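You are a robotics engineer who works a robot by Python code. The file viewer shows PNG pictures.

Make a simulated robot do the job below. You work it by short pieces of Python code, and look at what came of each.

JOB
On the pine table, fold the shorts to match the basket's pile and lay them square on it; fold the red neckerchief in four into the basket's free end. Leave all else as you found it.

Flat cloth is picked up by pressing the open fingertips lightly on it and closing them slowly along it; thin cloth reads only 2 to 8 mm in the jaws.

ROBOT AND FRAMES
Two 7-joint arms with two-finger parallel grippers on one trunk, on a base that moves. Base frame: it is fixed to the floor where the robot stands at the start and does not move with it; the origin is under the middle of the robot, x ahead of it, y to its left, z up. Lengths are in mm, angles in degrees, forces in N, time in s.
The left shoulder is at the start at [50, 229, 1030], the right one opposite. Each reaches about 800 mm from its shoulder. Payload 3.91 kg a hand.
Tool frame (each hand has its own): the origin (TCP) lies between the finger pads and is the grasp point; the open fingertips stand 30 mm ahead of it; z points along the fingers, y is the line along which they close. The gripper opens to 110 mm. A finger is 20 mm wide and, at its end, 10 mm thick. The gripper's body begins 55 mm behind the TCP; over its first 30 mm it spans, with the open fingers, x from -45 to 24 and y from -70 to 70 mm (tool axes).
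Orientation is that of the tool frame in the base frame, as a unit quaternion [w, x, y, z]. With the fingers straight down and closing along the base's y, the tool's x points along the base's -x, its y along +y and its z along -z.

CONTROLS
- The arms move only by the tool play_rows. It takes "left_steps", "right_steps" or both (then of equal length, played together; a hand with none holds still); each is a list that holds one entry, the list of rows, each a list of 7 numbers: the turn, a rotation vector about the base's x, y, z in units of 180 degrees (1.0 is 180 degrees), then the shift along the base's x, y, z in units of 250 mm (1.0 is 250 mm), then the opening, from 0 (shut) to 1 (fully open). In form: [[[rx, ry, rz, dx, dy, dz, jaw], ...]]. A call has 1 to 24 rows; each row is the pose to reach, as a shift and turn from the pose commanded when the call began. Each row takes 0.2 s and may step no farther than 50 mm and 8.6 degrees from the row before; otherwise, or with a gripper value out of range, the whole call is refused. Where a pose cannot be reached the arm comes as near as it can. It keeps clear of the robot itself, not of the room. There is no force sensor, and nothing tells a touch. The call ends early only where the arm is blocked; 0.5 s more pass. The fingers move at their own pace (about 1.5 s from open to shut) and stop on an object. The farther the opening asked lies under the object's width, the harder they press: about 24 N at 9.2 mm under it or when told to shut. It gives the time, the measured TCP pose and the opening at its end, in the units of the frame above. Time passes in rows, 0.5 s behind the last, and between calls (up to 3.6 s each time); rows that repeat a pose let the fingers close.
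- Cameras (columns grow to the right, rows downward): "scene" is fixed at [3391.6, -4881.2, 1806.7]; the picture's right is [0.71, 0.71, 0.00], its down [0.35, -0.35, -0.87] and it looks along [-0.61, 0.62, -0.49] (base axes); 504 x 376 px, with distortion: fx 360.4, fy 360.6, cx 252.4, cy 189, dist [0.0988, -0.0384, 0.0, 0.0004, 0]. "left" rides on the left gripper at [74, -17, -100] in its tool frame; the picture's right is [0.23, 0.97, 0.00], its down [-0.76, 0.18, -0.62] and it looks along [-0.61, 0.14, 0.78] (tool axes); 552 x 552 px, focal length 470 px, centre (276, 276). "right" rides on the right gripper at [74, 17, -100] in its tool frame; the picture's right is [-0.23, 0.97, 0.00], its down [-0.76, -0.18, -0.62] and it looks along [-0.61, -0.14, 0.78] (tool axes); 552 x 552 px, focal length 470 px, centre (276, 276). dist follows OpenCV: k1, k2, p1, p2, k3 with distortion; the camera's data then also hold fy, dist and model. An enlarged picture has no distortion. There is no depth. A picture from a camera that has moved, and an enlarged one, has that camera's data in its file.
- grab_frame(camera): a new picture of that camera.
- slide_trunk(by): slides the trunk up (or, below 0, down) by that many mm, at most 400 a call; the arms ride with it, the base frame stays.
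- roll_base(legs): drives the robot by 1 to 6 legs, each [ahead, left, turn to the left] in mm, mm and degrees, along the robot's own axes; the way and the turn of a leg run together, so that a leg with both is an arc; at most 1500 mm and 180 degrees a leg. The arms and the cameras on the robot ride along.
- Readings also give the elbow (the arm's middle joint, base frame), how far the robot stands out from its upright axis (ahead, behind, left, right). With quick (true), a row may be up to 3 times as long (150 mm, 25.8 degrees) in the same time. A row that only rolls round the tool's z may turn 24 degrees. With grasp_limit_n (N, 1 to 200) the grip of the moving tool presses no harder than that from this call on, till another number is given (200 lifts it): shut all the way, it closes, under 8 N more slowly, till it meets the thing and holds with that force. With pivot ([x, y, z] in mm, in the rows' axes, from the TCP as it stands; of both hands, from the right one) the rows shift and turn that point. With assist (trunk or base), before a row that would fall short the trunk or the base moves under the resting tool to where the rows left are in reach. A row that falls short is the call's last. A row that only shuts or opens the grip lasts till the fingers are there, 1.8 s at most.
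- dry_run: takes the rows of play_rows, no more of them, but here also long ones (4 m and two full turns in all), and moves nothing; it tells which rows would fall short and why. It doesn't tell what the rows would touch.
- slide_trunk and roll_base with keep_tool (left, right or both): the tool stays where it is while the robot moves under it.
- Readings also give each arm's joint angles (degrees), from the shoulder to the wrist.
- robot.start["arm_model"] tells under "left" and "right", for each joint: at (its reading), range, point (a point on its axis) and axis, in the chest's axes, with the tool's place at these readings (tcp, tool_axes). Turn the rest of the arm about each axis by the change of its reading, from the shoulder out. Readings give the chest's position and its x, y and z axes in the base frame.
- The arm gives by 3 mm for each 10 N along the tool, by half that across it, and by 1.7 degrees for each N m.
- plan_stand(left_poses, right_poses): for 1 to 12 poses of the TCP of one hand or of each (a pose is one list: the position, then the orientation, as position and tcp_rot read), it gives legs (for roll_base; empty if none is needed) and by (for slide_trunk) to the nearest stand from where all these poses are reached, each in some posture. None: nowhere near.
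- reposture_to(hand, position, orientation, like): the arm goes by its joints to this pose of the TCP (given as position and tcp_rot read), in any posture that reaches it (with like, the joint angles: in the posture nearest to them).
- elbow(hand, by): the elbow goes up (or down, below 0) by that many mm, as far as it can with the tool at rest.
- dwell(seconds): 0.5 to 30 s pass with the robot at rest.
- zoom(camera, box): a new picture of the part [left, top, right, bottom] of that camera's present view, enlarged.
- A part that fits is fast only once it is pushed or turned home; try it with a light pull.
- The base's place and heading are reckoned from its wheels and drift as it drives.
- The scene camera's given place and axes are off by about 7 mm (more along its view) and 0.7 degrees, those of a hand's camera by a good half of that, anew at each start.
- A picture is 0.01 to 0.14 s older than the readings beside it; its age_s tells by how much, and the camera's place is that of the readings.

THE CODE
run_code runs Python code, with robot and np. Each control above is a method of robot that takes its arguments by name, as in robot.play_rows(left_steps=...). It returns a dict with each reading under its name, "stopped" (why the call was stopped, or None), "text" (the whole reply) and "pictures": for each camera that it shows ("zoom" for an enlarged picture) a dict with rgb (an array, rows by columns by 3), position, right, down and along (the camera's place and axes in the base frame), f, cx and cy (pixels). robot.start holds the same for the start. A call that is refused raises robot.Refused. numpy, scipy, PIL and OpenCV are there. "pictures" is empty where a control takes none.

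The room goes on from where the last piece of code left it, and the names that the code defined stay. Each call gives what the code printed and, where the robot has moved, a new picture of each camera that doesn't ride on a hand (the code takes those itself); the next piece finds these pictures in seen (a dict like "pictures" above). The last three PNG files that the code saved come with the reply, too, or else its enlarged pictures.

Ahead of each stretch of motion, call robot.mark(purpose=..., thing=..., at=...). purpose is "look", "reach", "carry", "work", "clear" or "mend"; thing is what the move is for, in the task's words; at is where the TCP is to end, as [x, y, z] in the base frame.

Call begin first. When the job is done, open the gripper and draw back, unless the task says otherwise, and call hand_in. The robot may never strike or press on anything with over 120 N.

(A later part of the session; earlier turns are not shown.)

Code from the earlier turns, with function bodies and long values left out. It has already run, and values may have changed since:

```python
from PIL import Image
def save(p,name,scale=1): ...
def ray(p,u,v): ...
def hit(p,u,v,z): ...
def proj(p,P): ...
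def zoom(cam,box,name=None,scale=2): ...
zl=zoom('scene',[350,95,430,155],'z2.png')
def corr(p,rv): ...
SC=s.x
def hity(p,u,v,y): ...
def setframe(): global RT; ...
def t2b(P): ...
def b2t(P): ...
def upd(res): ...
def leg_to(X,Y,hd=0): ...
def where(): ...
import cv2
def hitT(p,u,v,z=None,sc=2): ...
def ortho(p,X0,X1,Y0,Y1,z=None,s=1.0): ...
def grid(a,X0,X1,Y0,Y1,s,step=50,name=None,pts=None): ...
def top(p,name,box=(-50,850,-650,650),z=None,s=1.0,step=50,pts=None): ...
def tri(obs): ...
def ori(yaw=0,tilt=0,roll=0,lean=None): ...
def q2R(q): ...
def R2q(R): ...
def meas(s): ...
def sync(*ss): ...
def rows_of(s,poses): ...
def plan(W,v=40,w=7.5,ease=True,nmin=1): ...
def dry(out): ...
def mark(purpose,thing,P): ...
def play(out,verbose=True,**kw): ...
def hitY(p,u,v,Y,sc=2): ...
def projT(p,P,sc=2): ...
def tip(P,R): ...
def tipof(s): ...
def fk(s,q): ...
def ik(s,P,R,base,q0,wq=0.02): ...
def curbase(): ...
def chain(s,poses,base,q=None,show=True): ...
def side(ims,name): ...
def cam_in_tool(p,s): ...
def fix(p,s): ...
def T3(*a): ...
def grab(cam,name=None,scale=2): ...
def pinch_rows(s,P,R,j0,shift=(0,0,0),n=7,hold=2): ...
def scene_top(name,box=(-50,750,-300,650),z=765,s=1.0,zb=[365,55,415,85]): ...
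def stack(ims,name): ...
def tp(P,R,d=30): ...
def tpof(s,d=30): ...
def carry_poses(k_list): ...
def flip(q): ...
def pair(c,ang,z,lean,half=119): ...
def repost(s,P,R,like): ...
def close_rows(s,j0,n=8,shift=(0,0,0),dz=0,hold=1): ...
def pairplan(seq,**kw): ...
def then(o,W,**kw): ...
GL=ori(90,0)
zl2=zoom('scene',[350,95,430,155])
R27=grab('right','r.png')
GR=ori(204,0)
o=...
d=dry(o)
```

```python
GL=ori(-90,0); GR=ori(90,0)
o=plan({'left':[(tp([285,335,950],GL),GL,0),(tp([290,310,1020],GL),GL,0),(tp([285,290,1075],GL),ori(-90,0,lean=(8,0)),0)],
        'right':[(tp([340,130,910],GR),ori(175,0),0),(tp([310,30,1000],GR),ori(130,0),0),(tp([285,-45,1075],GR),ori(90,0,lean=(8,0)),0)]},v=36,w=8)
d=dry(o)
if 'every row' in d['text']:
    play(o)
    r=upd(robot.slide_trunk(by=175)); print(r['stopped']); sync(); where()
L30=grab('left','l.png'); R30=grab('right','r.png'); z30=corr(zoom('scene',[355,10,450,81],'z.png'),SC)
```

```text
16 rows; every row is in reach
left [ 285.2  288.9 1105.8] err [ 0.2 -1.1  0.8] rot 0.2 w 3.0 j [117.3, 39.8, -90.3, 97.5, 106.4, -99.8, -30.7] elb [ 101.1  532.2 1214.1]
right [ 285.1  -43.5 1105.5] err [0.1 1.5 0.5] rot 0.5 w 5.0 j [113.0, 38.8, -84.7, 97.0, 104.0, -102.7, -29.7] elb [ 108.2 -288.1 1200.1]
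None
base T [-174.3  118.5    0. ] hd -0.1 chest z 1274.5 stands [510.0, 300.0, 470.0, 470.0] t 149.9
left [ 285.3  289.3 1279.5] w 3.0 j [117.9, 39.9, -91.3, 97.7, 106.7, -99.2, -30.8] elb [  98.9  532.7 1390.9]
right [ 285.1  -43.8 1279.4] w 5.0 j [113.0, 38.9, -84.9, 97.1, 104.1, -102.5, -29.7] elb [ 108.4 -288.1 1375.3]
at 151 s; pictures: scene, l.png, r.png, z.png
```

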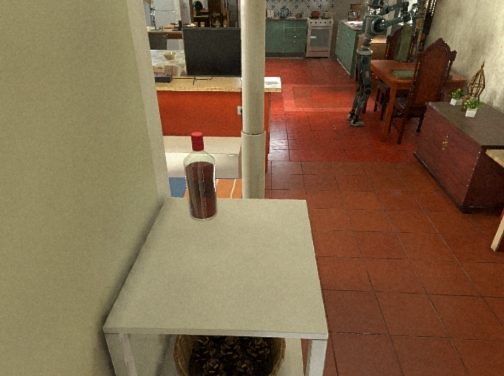

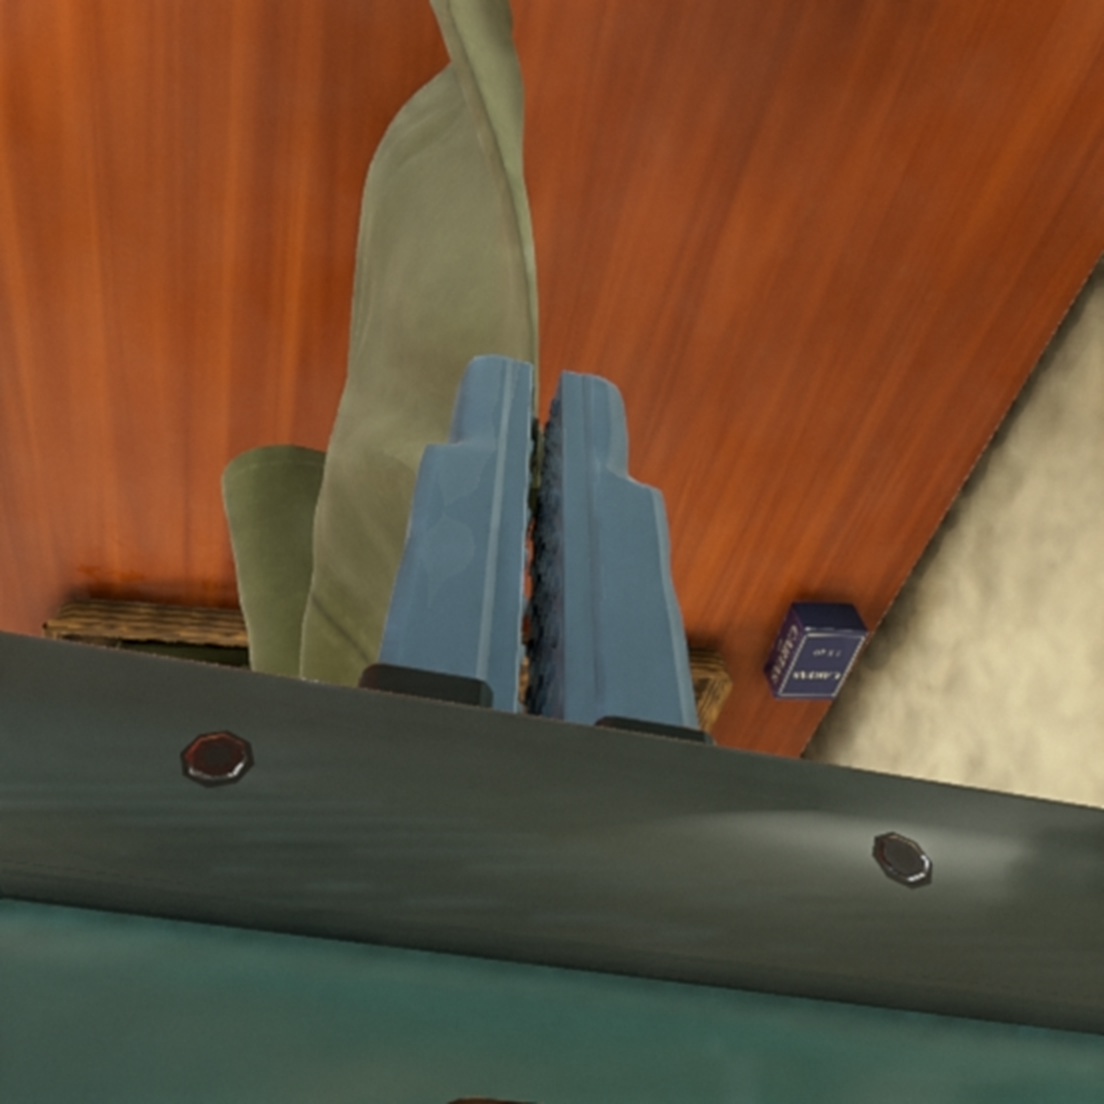

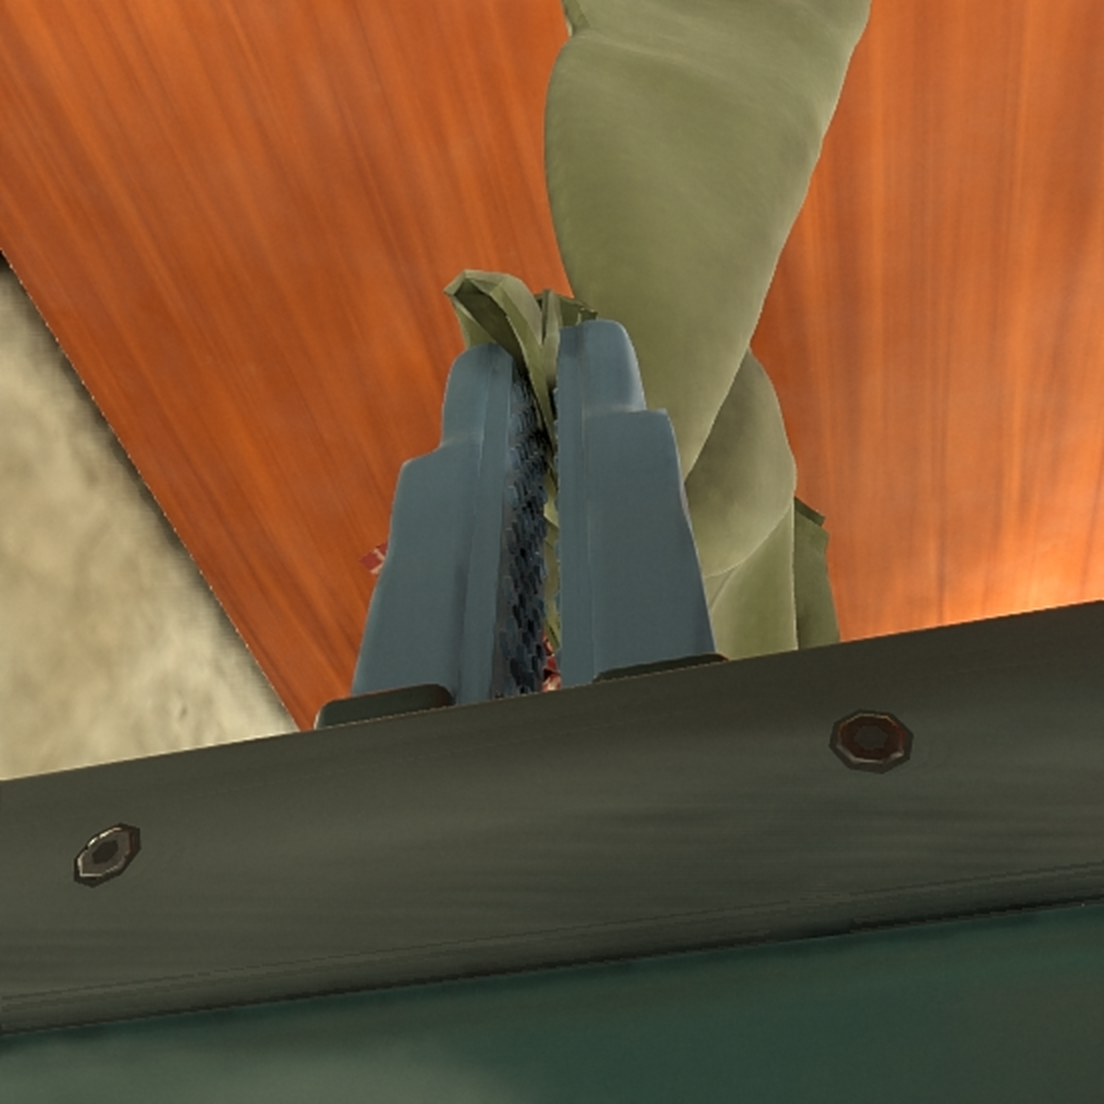

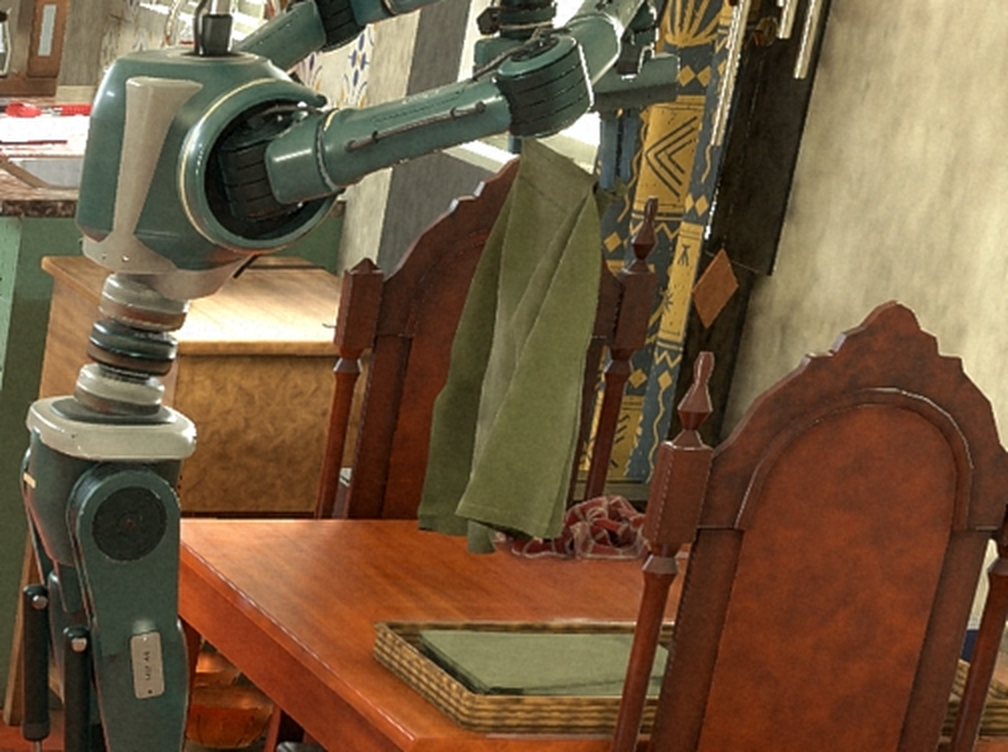

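```python
z31=corr(zoom('scene',[390,16,430,46],'z.png'),SC); z32=corr(zoom('scene',[380,35,430,72],'z2.png'),SC)
zoom('right',[180,60,380,260],'r.png',scale=1.6)
print(tpof('left'),tpof('right'))
```

```text
[ 289.5  289.3 1249.8] [ 289.1  -43.6 1249.7]
at 156 s; pictures: z.png, z2.png, r.png
```

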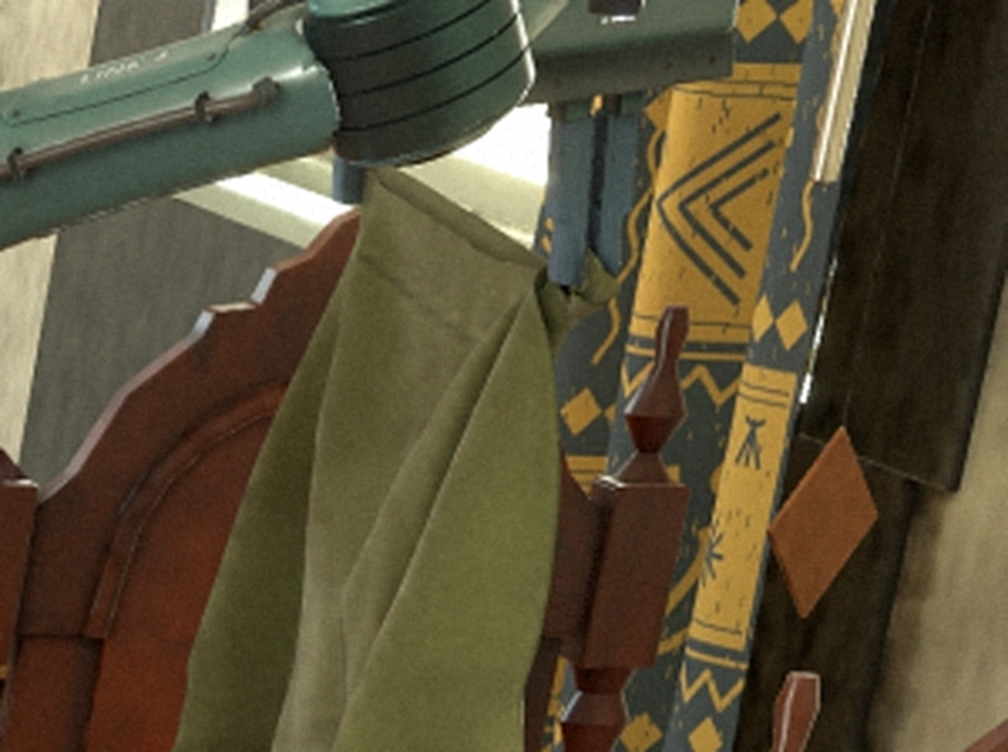

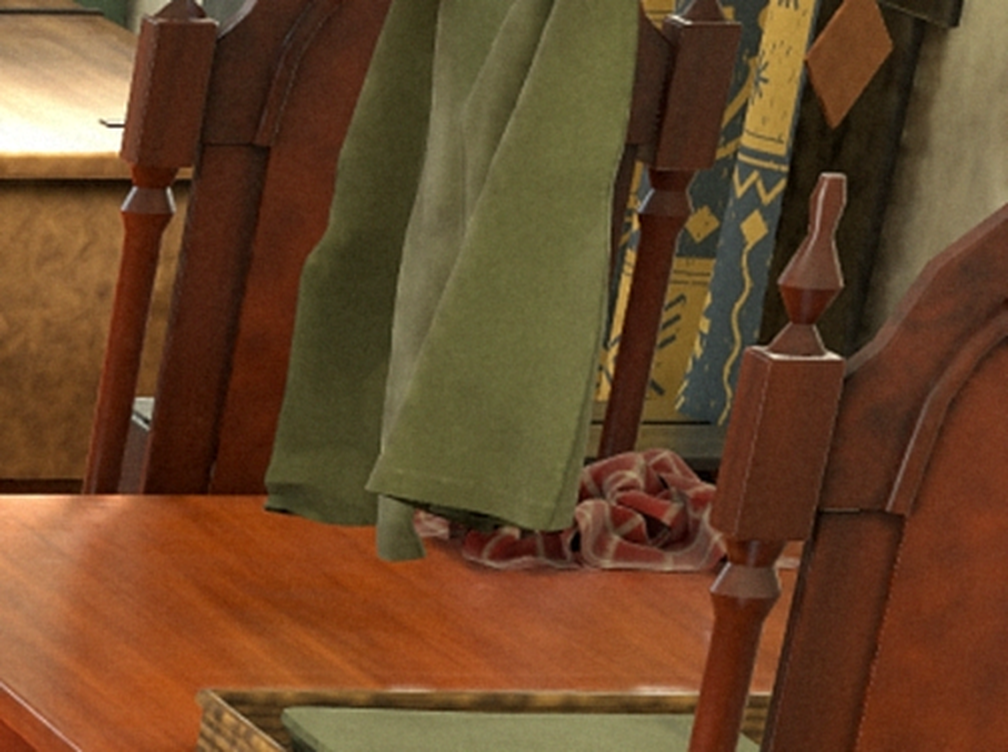

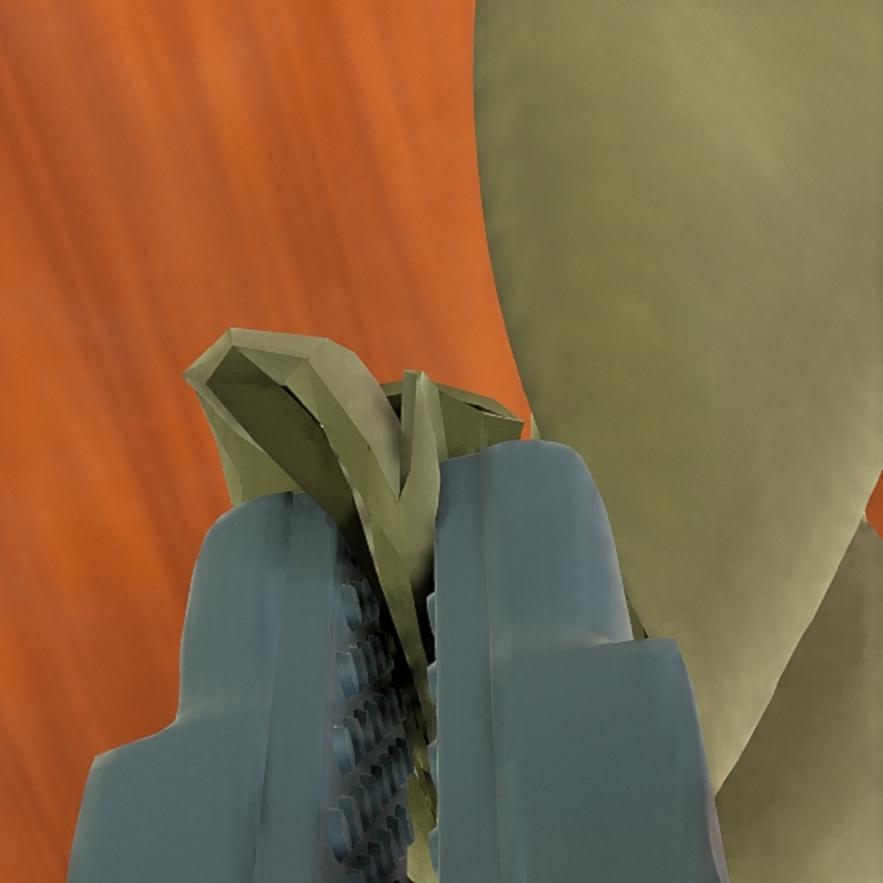

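```python
G2=ori(222,0,lean=(8,0))
o=plan({'right':[(tp([289,-35,1252],G2),G2,0)]},w=8.2)
d=dry(o)
if 'every row' in d['text']: play(o)
z31=corr(zoom('scene',[385,16,445,61],'z.png'),SC); z32=corr(zoom('scene',[390,16,430,46],'z2.png'),SC)
R31=grab('right','r.png')
```

```text
18 rows; every row is in reach
right [ 285.   -35.8 1281.9] err [ 0.2 -0.8  0.2] rot 0.6 w 5.0 j [109.1, 37.3, -79.2, 96.7, 101.4, -105.6, -160.4] elb [ 118.1 -280.8 1361.9]
at 163 s; pictures: scene, z.png, z2.png, r.png
```

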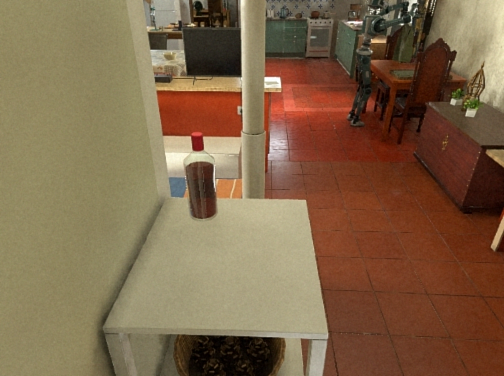

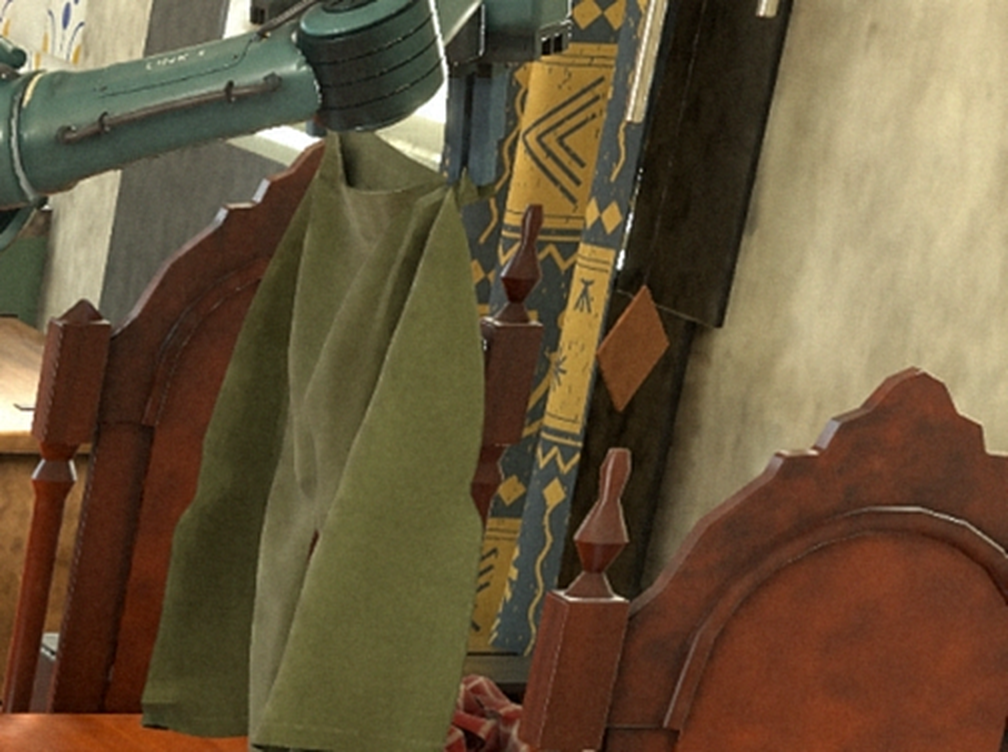

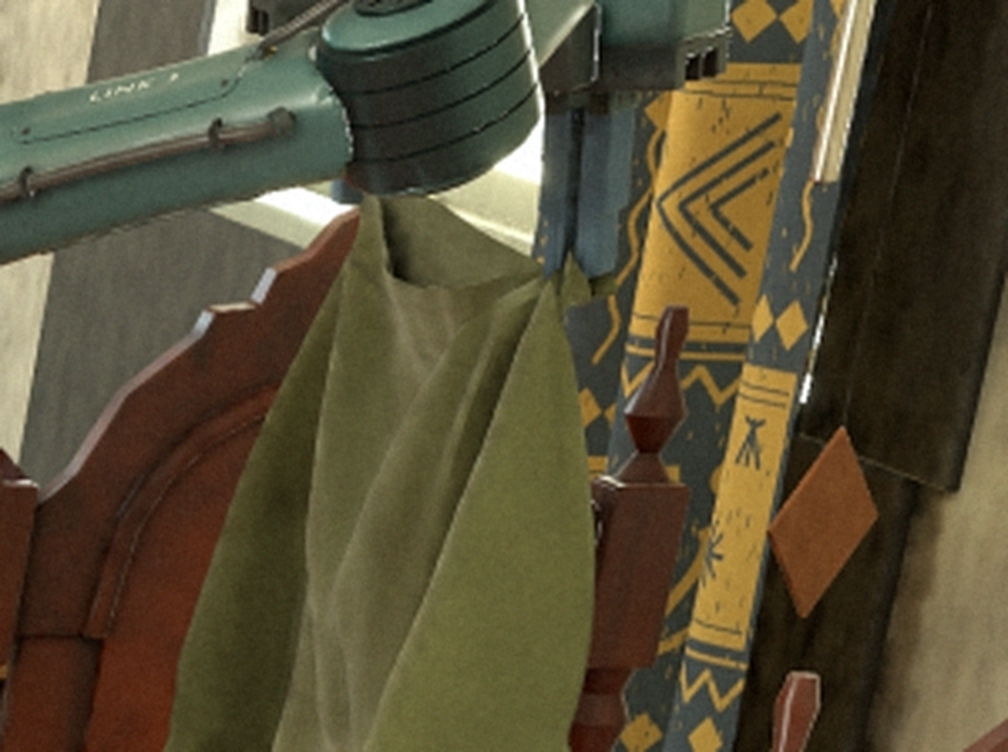

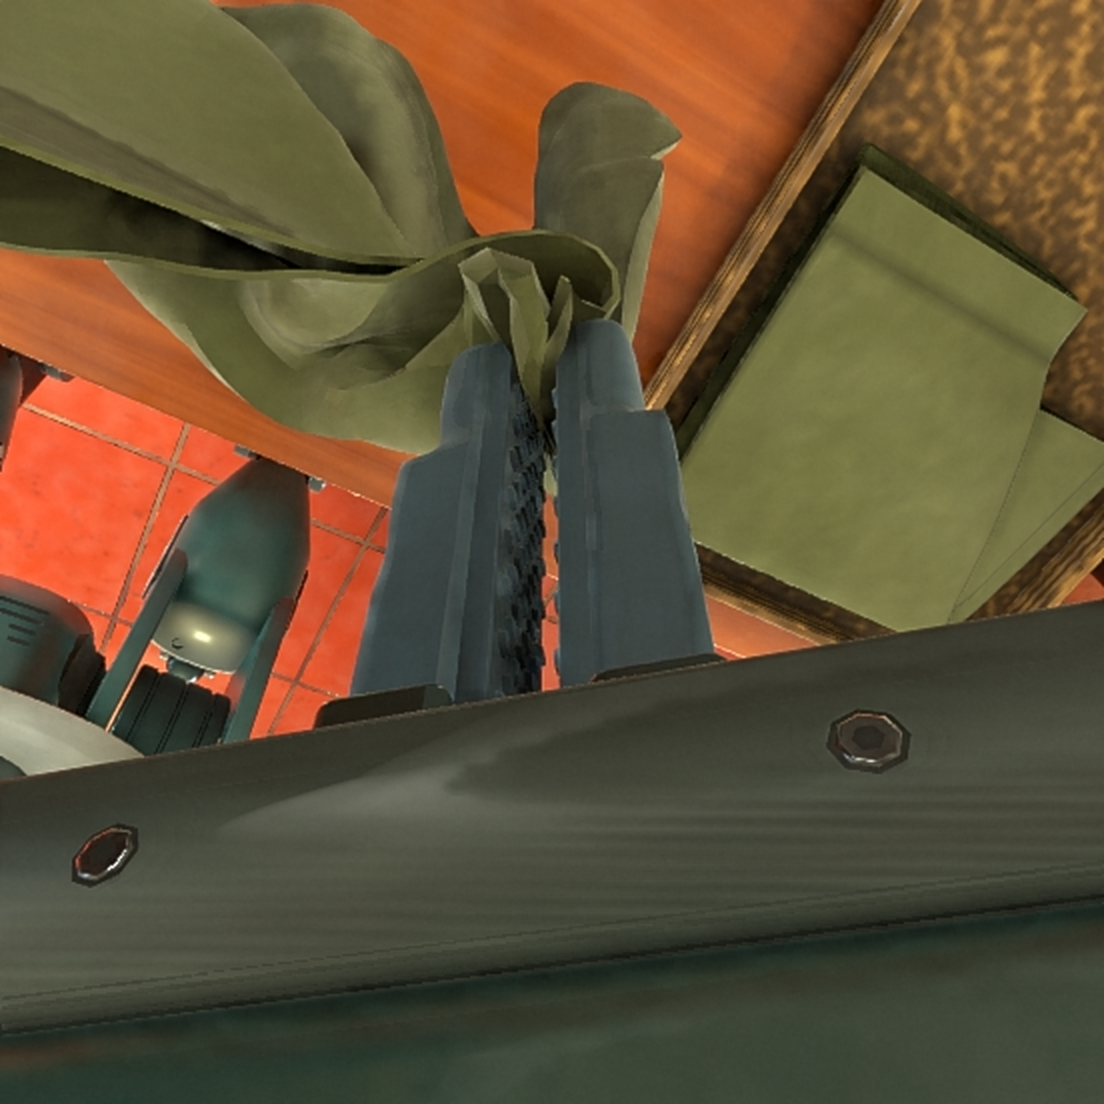

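```python
r=upd(robot.roll_base(legs=[leg_to(-480,120)])); print(r['stopped'],r.get('cut short')); sync()
GL=ori(-90,0); G2=ori(225,0)
b=curbase()
o=plan({'left':[(tp([-95,298,1225],GL),ori(-90,0,lean=(6,0)),0),(tp([-90,298,1120],GL),GL,0),(tp([-70,298,1040],GL),GL,0)],'right':[(tp([-95,-50,1225],GL),ori(224,0,lean=(6,0)),0),(tp([-90,-50,1120],G2),G2,0),(tp([-70,-50,1040],G2),G2,0)]},v=30)
d=dry(o)
if 'every row' in d['text']:
    play(o)
    r=upd(robot.slide_trunk(by=-185)); print(r['stopped']); sync(); where()
z33=corr(zoom('scene',[335,35,435,110],'z.png'),SC); L33=grab('left','l.png'); R33=grab('right','r.png')
```

```text
None None
10 rows; every row is in reach
left [ -70.4  295.5 1070.2] err [-0.4 -2.5  0.2] rot 0.4 w 3.0 j [97.9, 46.8, -102.1, 113.9, 92.6, -81.7, -23.7] elb [-207.8  560.9 1301. ]
right [ -70.5  -47.6 1070.4] err [-0.5  2.4  0.4] rot 1.0 w 5.5 j [87.4, 46.4, -89.4, 113.9, 88.0, -88.6, -157.6] elb [-203.9 -320.4 1264.1]
None
base T [-484.7  116.8    0. ] hd 0.0 chest z 1090.0 stands [500.0, 300.0, 500.0, 500.0] t 171.6
left [-70.3 294.9 886.1] w 3.0 j [98.6, 46.5, -103.0, 113.8, 93.0, -81.2, -23.6] elb [-207.   560.  1120.1]
right [-70.5 -47.5 885.8] w 5.5 j [88.0, 46.3, -90.2, 113.9, 88.1, -88.2, -157.5] elb [-204.  -320.5 1082. ]
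at 173 s; pictures: scene, z.png, l.png, r.png
```

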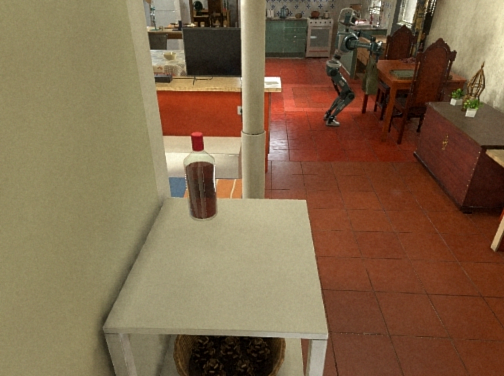

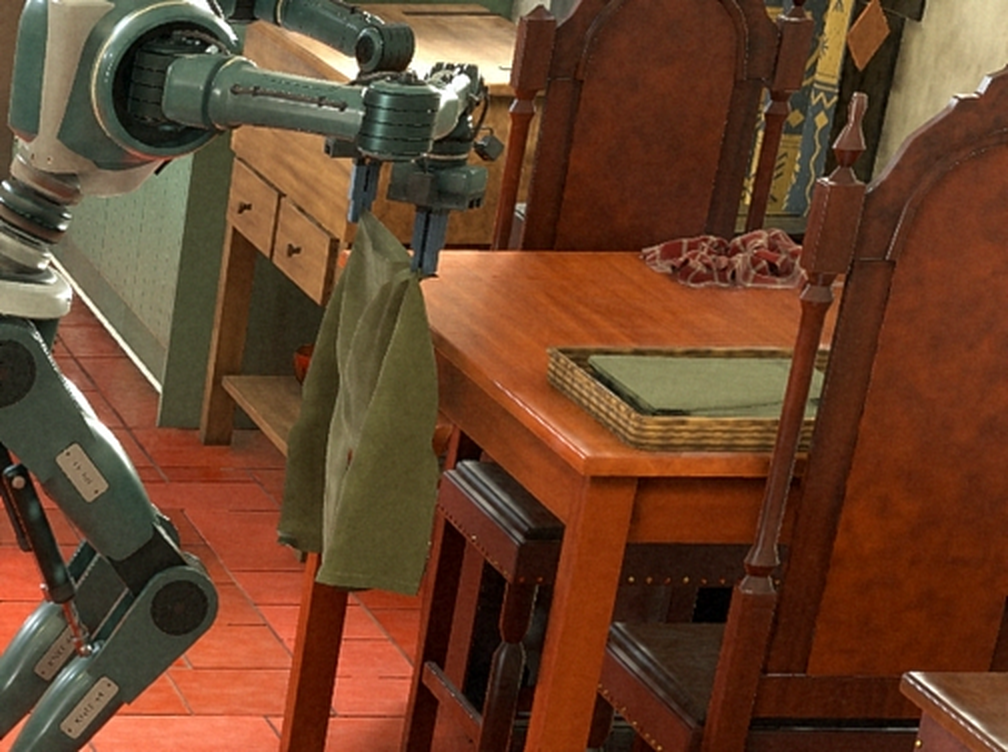

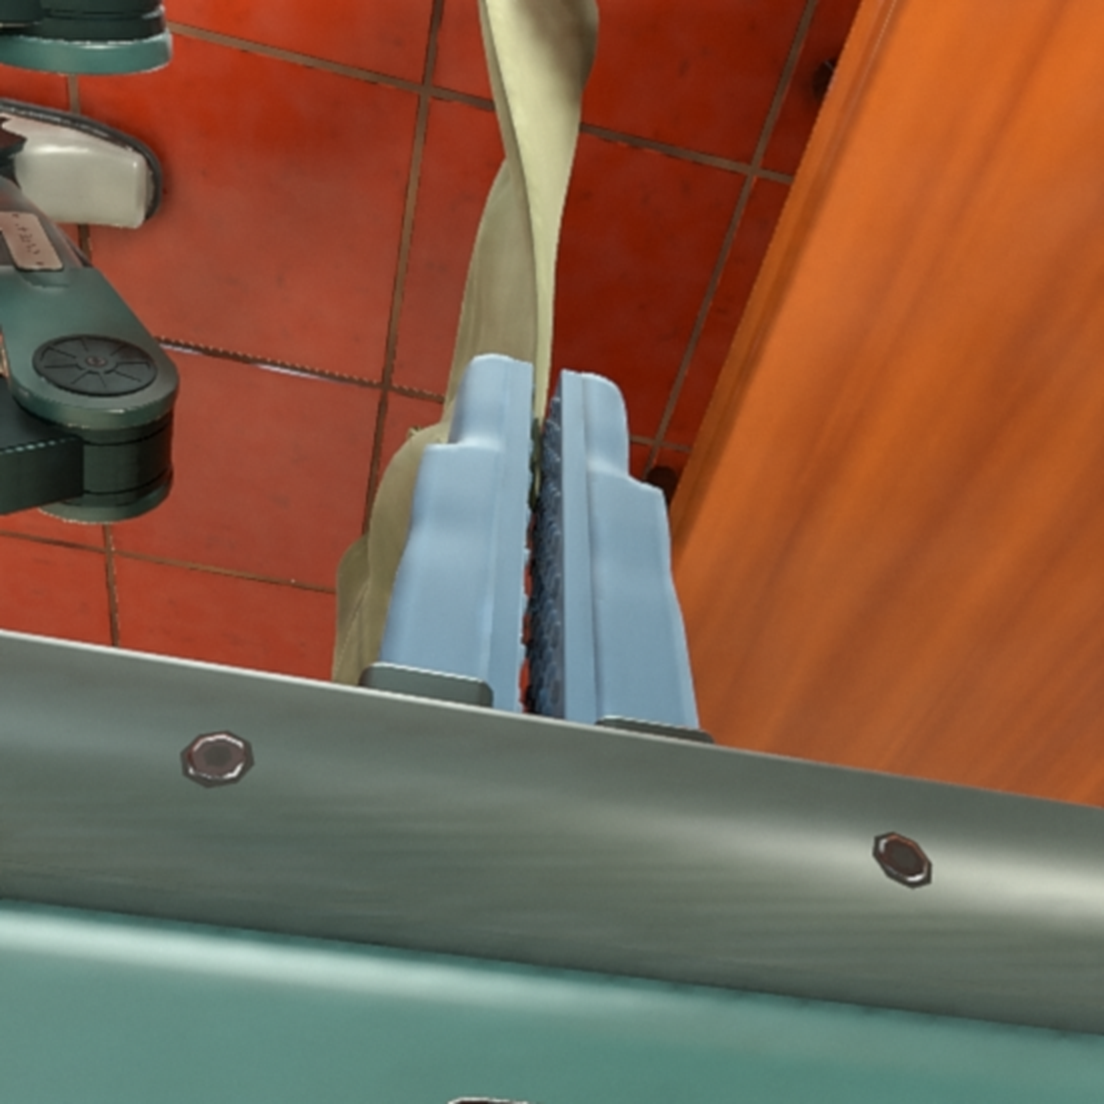

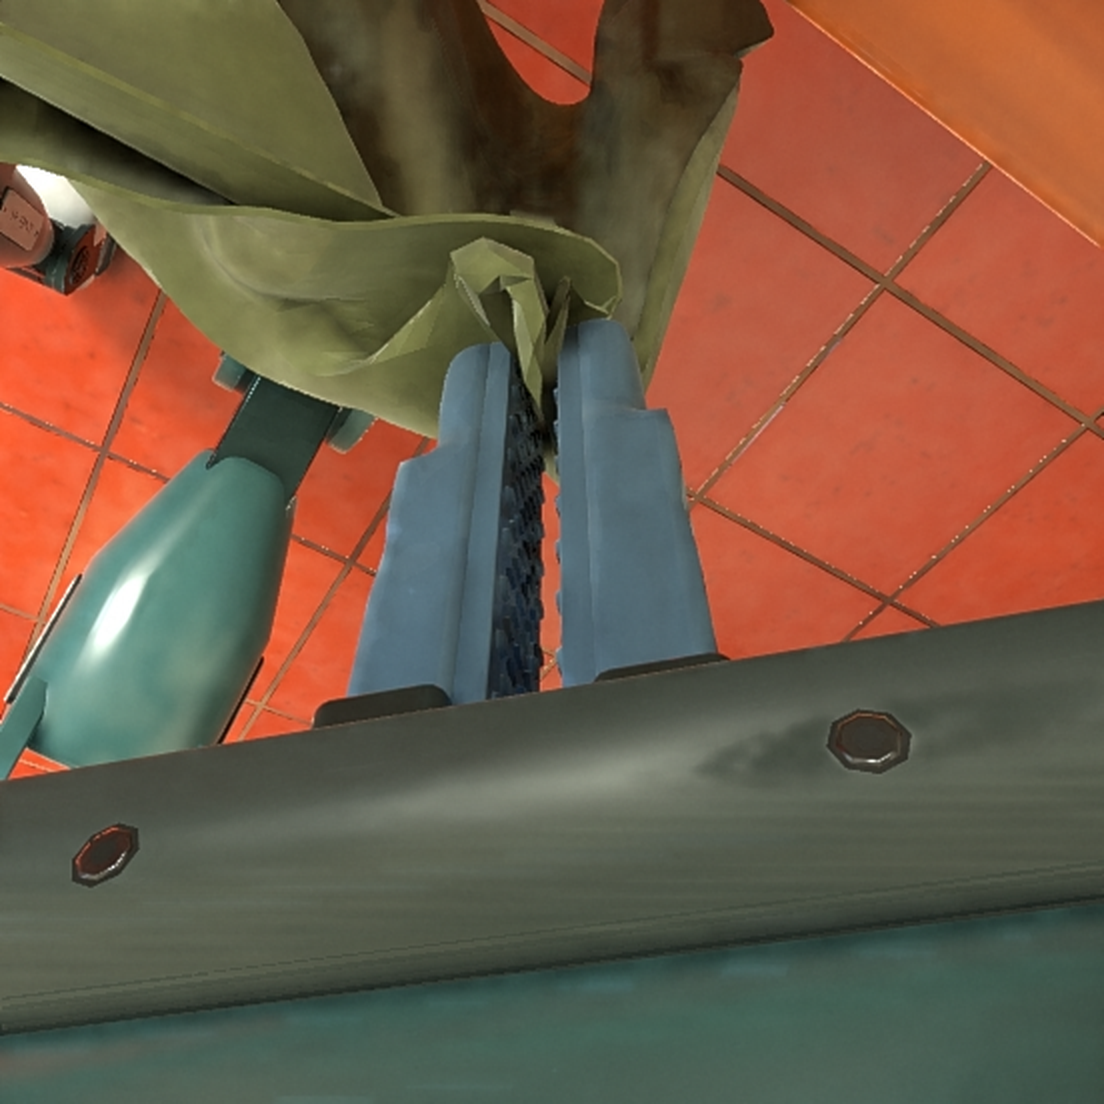

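```python
G3=ori(205,0)
o=plan({'left':[(tp([-30,294,845],GL),GL,0),(tp([40,294,820],GL),GL,0),(tp([130,294,808],GL),GL,0)],'right':[(tp([-30,-45,845],G2),G2,0),(tp([40,-44,820],G2),ori(217,0),0),(tp([130,-43,808],G3),G3,0)]},v=22)
d=dry(o)
if 'every row' in d['text']: play(o)
z34=corr(zoom('scene',[350,50,420,102],'z.png'),SC); L34=grab('left','l.png'); R34=grab('right','r.png')
```

```text
11 rows; right hand would fall short: row 11 (row 11: joint 7 at its end (1 is at the shoulder); short by 4.0 mm and 0.0 degrees; another posture of the arm reaches the last pose; with assist the robot looks for a place from which the rows are in reach)
at 177 s; pictures: scene, z.png, l.png, r.png
```

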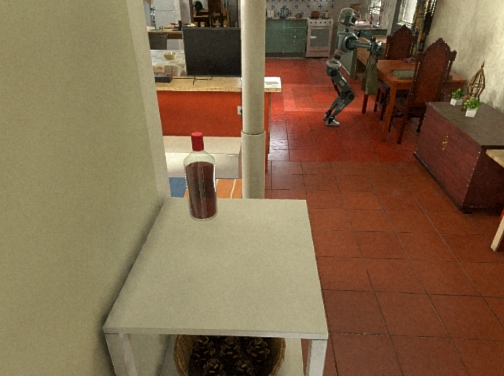

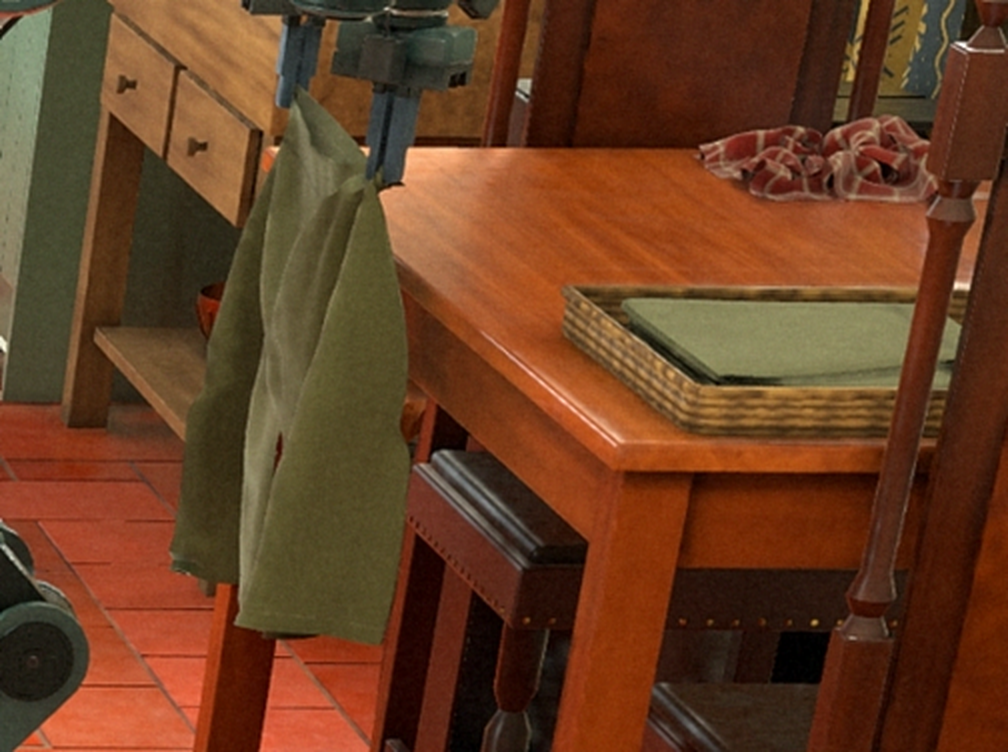

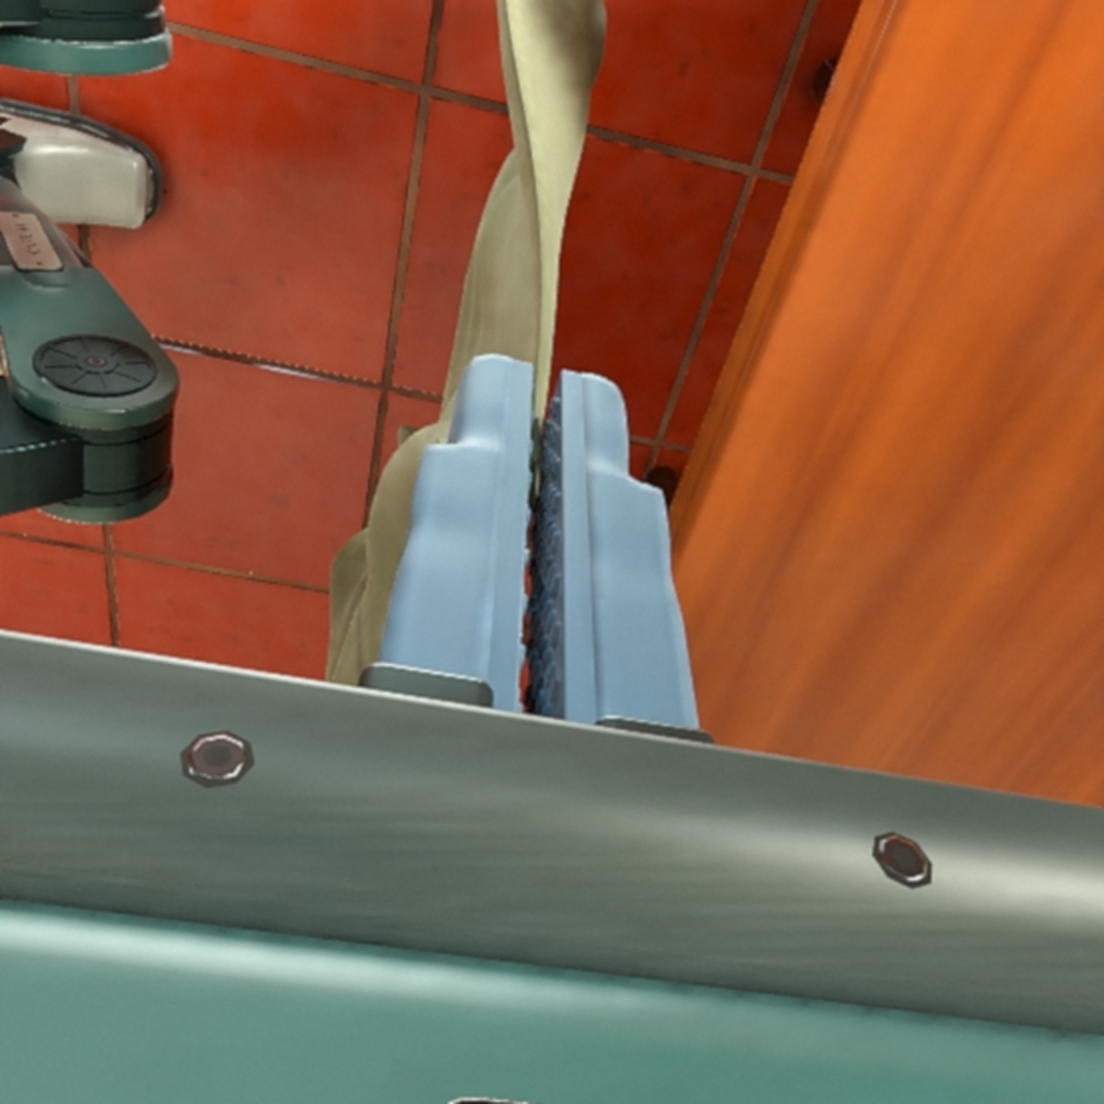

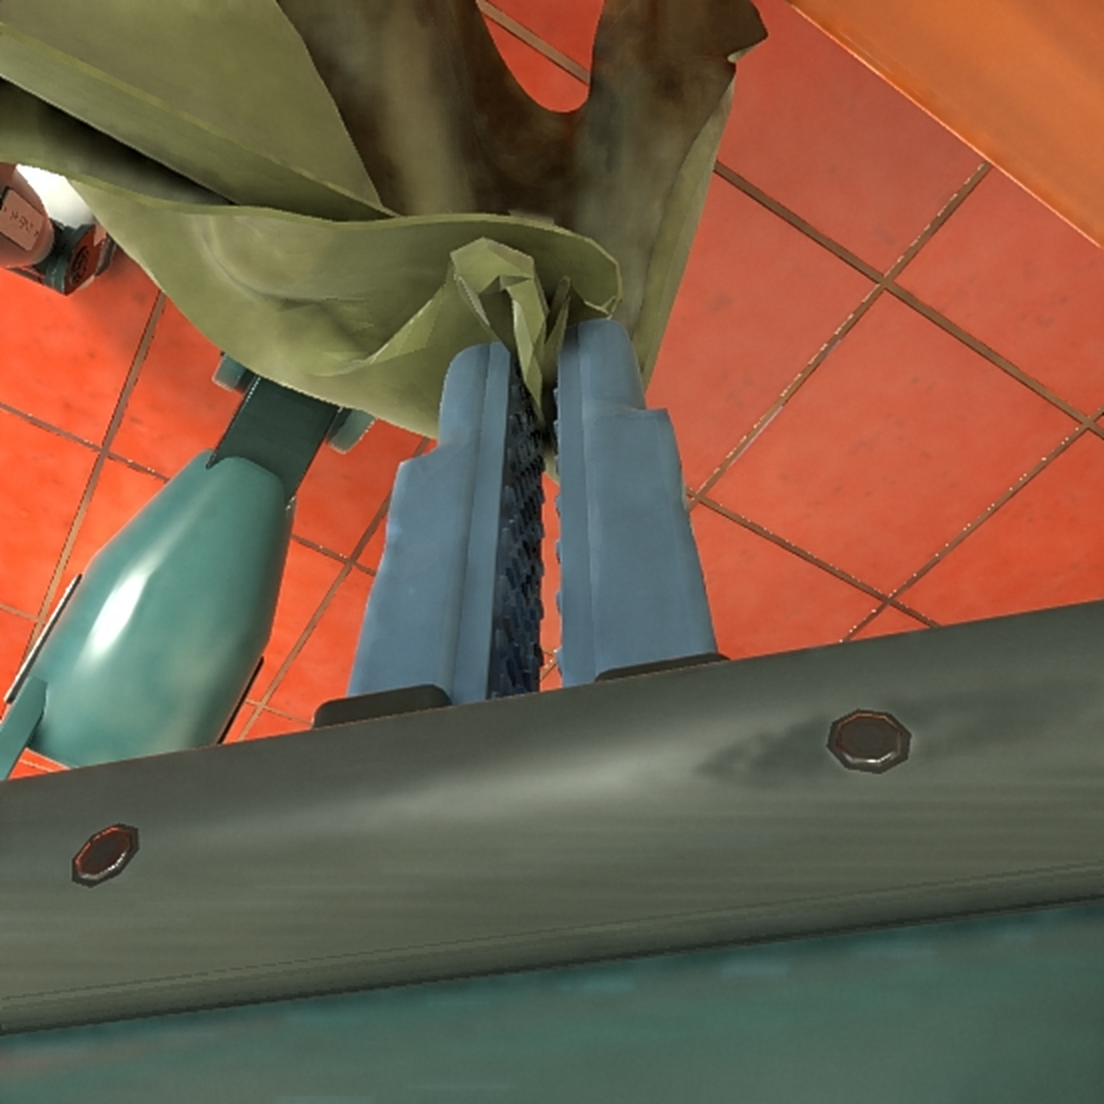

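```python
def go(o,**kw):
    d=dry(o)
    if 'every row' not in d['text']: raise SystemExit('not in reach')
    r=play(o,**kw)
    if r.get('bad'): raise SystemExit('stopped')
    return r
G3=ori(197,0)
o=plan({'left':[(tp([-30,294,845],GL),GL,0),(tp([40,293,820],GL),GL,0),(tp([130,292,808],GL),GL,0)],'right':[(tp([-30,-45,845],G2),ori(222,0),0),(tp([40,-44,820],G2),ori(213,0),0),(tp([130,-43,808],G3),G3,0)]},v=22)
go(o)
z34=corr(zoom('scene',[355,52,415,97],'z.png',scale=1.6),SC); R34=grab('right','r.png',scale=1.4)
```

```text
11 rows; every row is in reach
left [128.7 293.5 837. ] err [-1.3  1.5 -1. ] rot 0.1 w 3.2 j [88.3, 19.1, -100.5, 51.0, 95.7, -80.5, -58.6] elb [-133.9  431.1 1074.9]
right [129.5 -43.4 837.3] err [-0.5 -0.4 -0.7] rot 0.8 w 5.0 j [84.0, 17.5, -90.4, 49.1, 87.4, -85.3, -165.5] elb [-132.6 -183.2 1055.9]
at 181 s; pictures: scene, z.png, r.png
```

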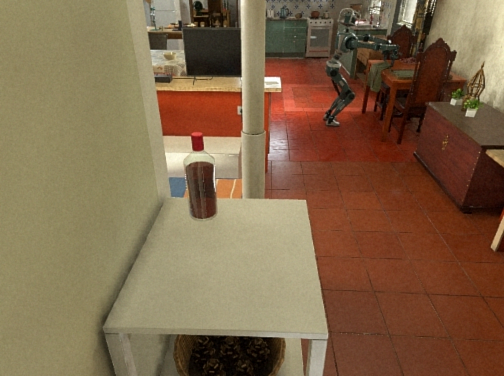

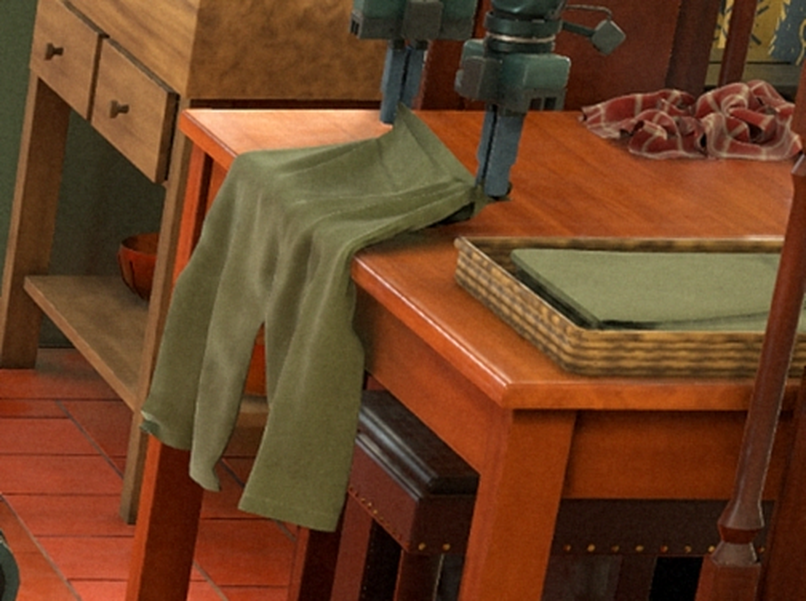

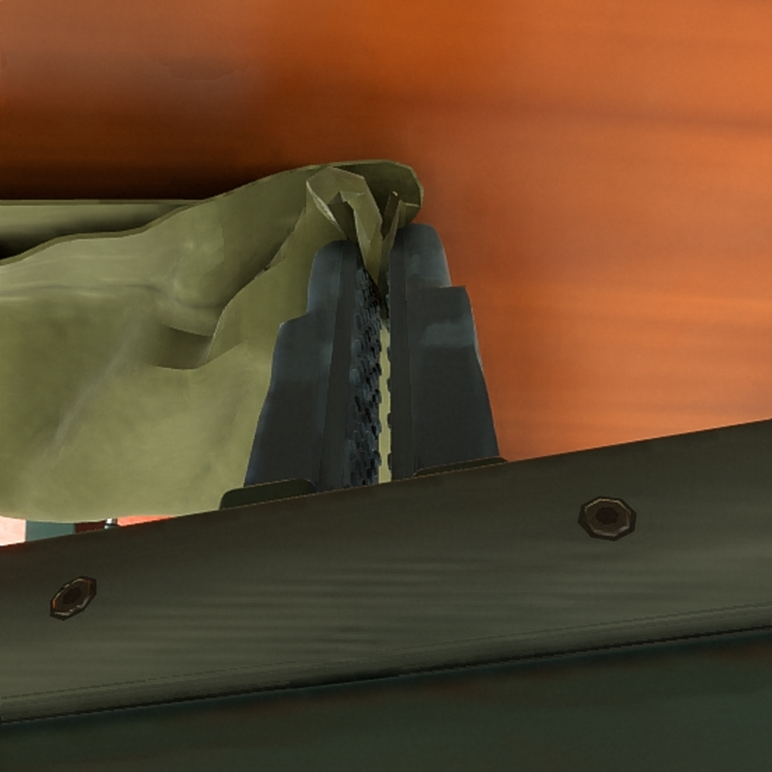

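```python
r=upd(robot.roll_base(legs=[leg_to(-170,117)])); print(r['stopped'],r.get('cut short')); sync(); where()
pl=tpof('left'); pr=tpof('right')
o=plan({'left':[(tp([pl[0]+14,pl[1]+2,778],GL),GL,0)],'right':[(tp([pr[0]+14,pr[1]+2,785],G3),ori(194,0),0)]},v=12)
go(o)
z35=corr(zoom('scene',[362,50,422,95],'z.png',scale=1.8),SC); R35=grab('right','r.png',scale=1.4); L35=grab('left','l.png',scale=1.4)
```

```text
None None
base T [-172.   115.6    0. ] hd 0.0 chest z 1087.6 stands [710.0, 300.0, 380.0, 360.0] t 186.8
left [442.5 290.  836.9] w 3.0 j [88.3, 19.1, -100.5, 51.1, 95.7, -80.3, -58.5] elb [ 179.9  428.4 1074.9]
right [442.1 -47.4 837.1] w 5.0 j [84.0, 17.6, -90.4, 49.3, 87.2, -85.2, -165.4] elb [ 178.7 -186.2 1056. ]
4 rows; every row is in reach
left [456.7 291.3 808.2] err [ 0.1 -0.7  0.2] rot 0.3 w 3.0 j [84.6, 14.7, -99.9, 41.2, 95.1, -78.5, -63.7] elb [ 184.6  405.6 1056. ]
right [455.9 -44.8 815.6] err [0.2 0.7 0.6] rot 0.4 w 4.5 j [81.9, 13.1, -90.0, 40.0, 86.6, -83.0, -167.0] elb [ 183.2 -163.1 1043.9]
at 188 s; pictures: scene, z.png, r.png, l.png
```

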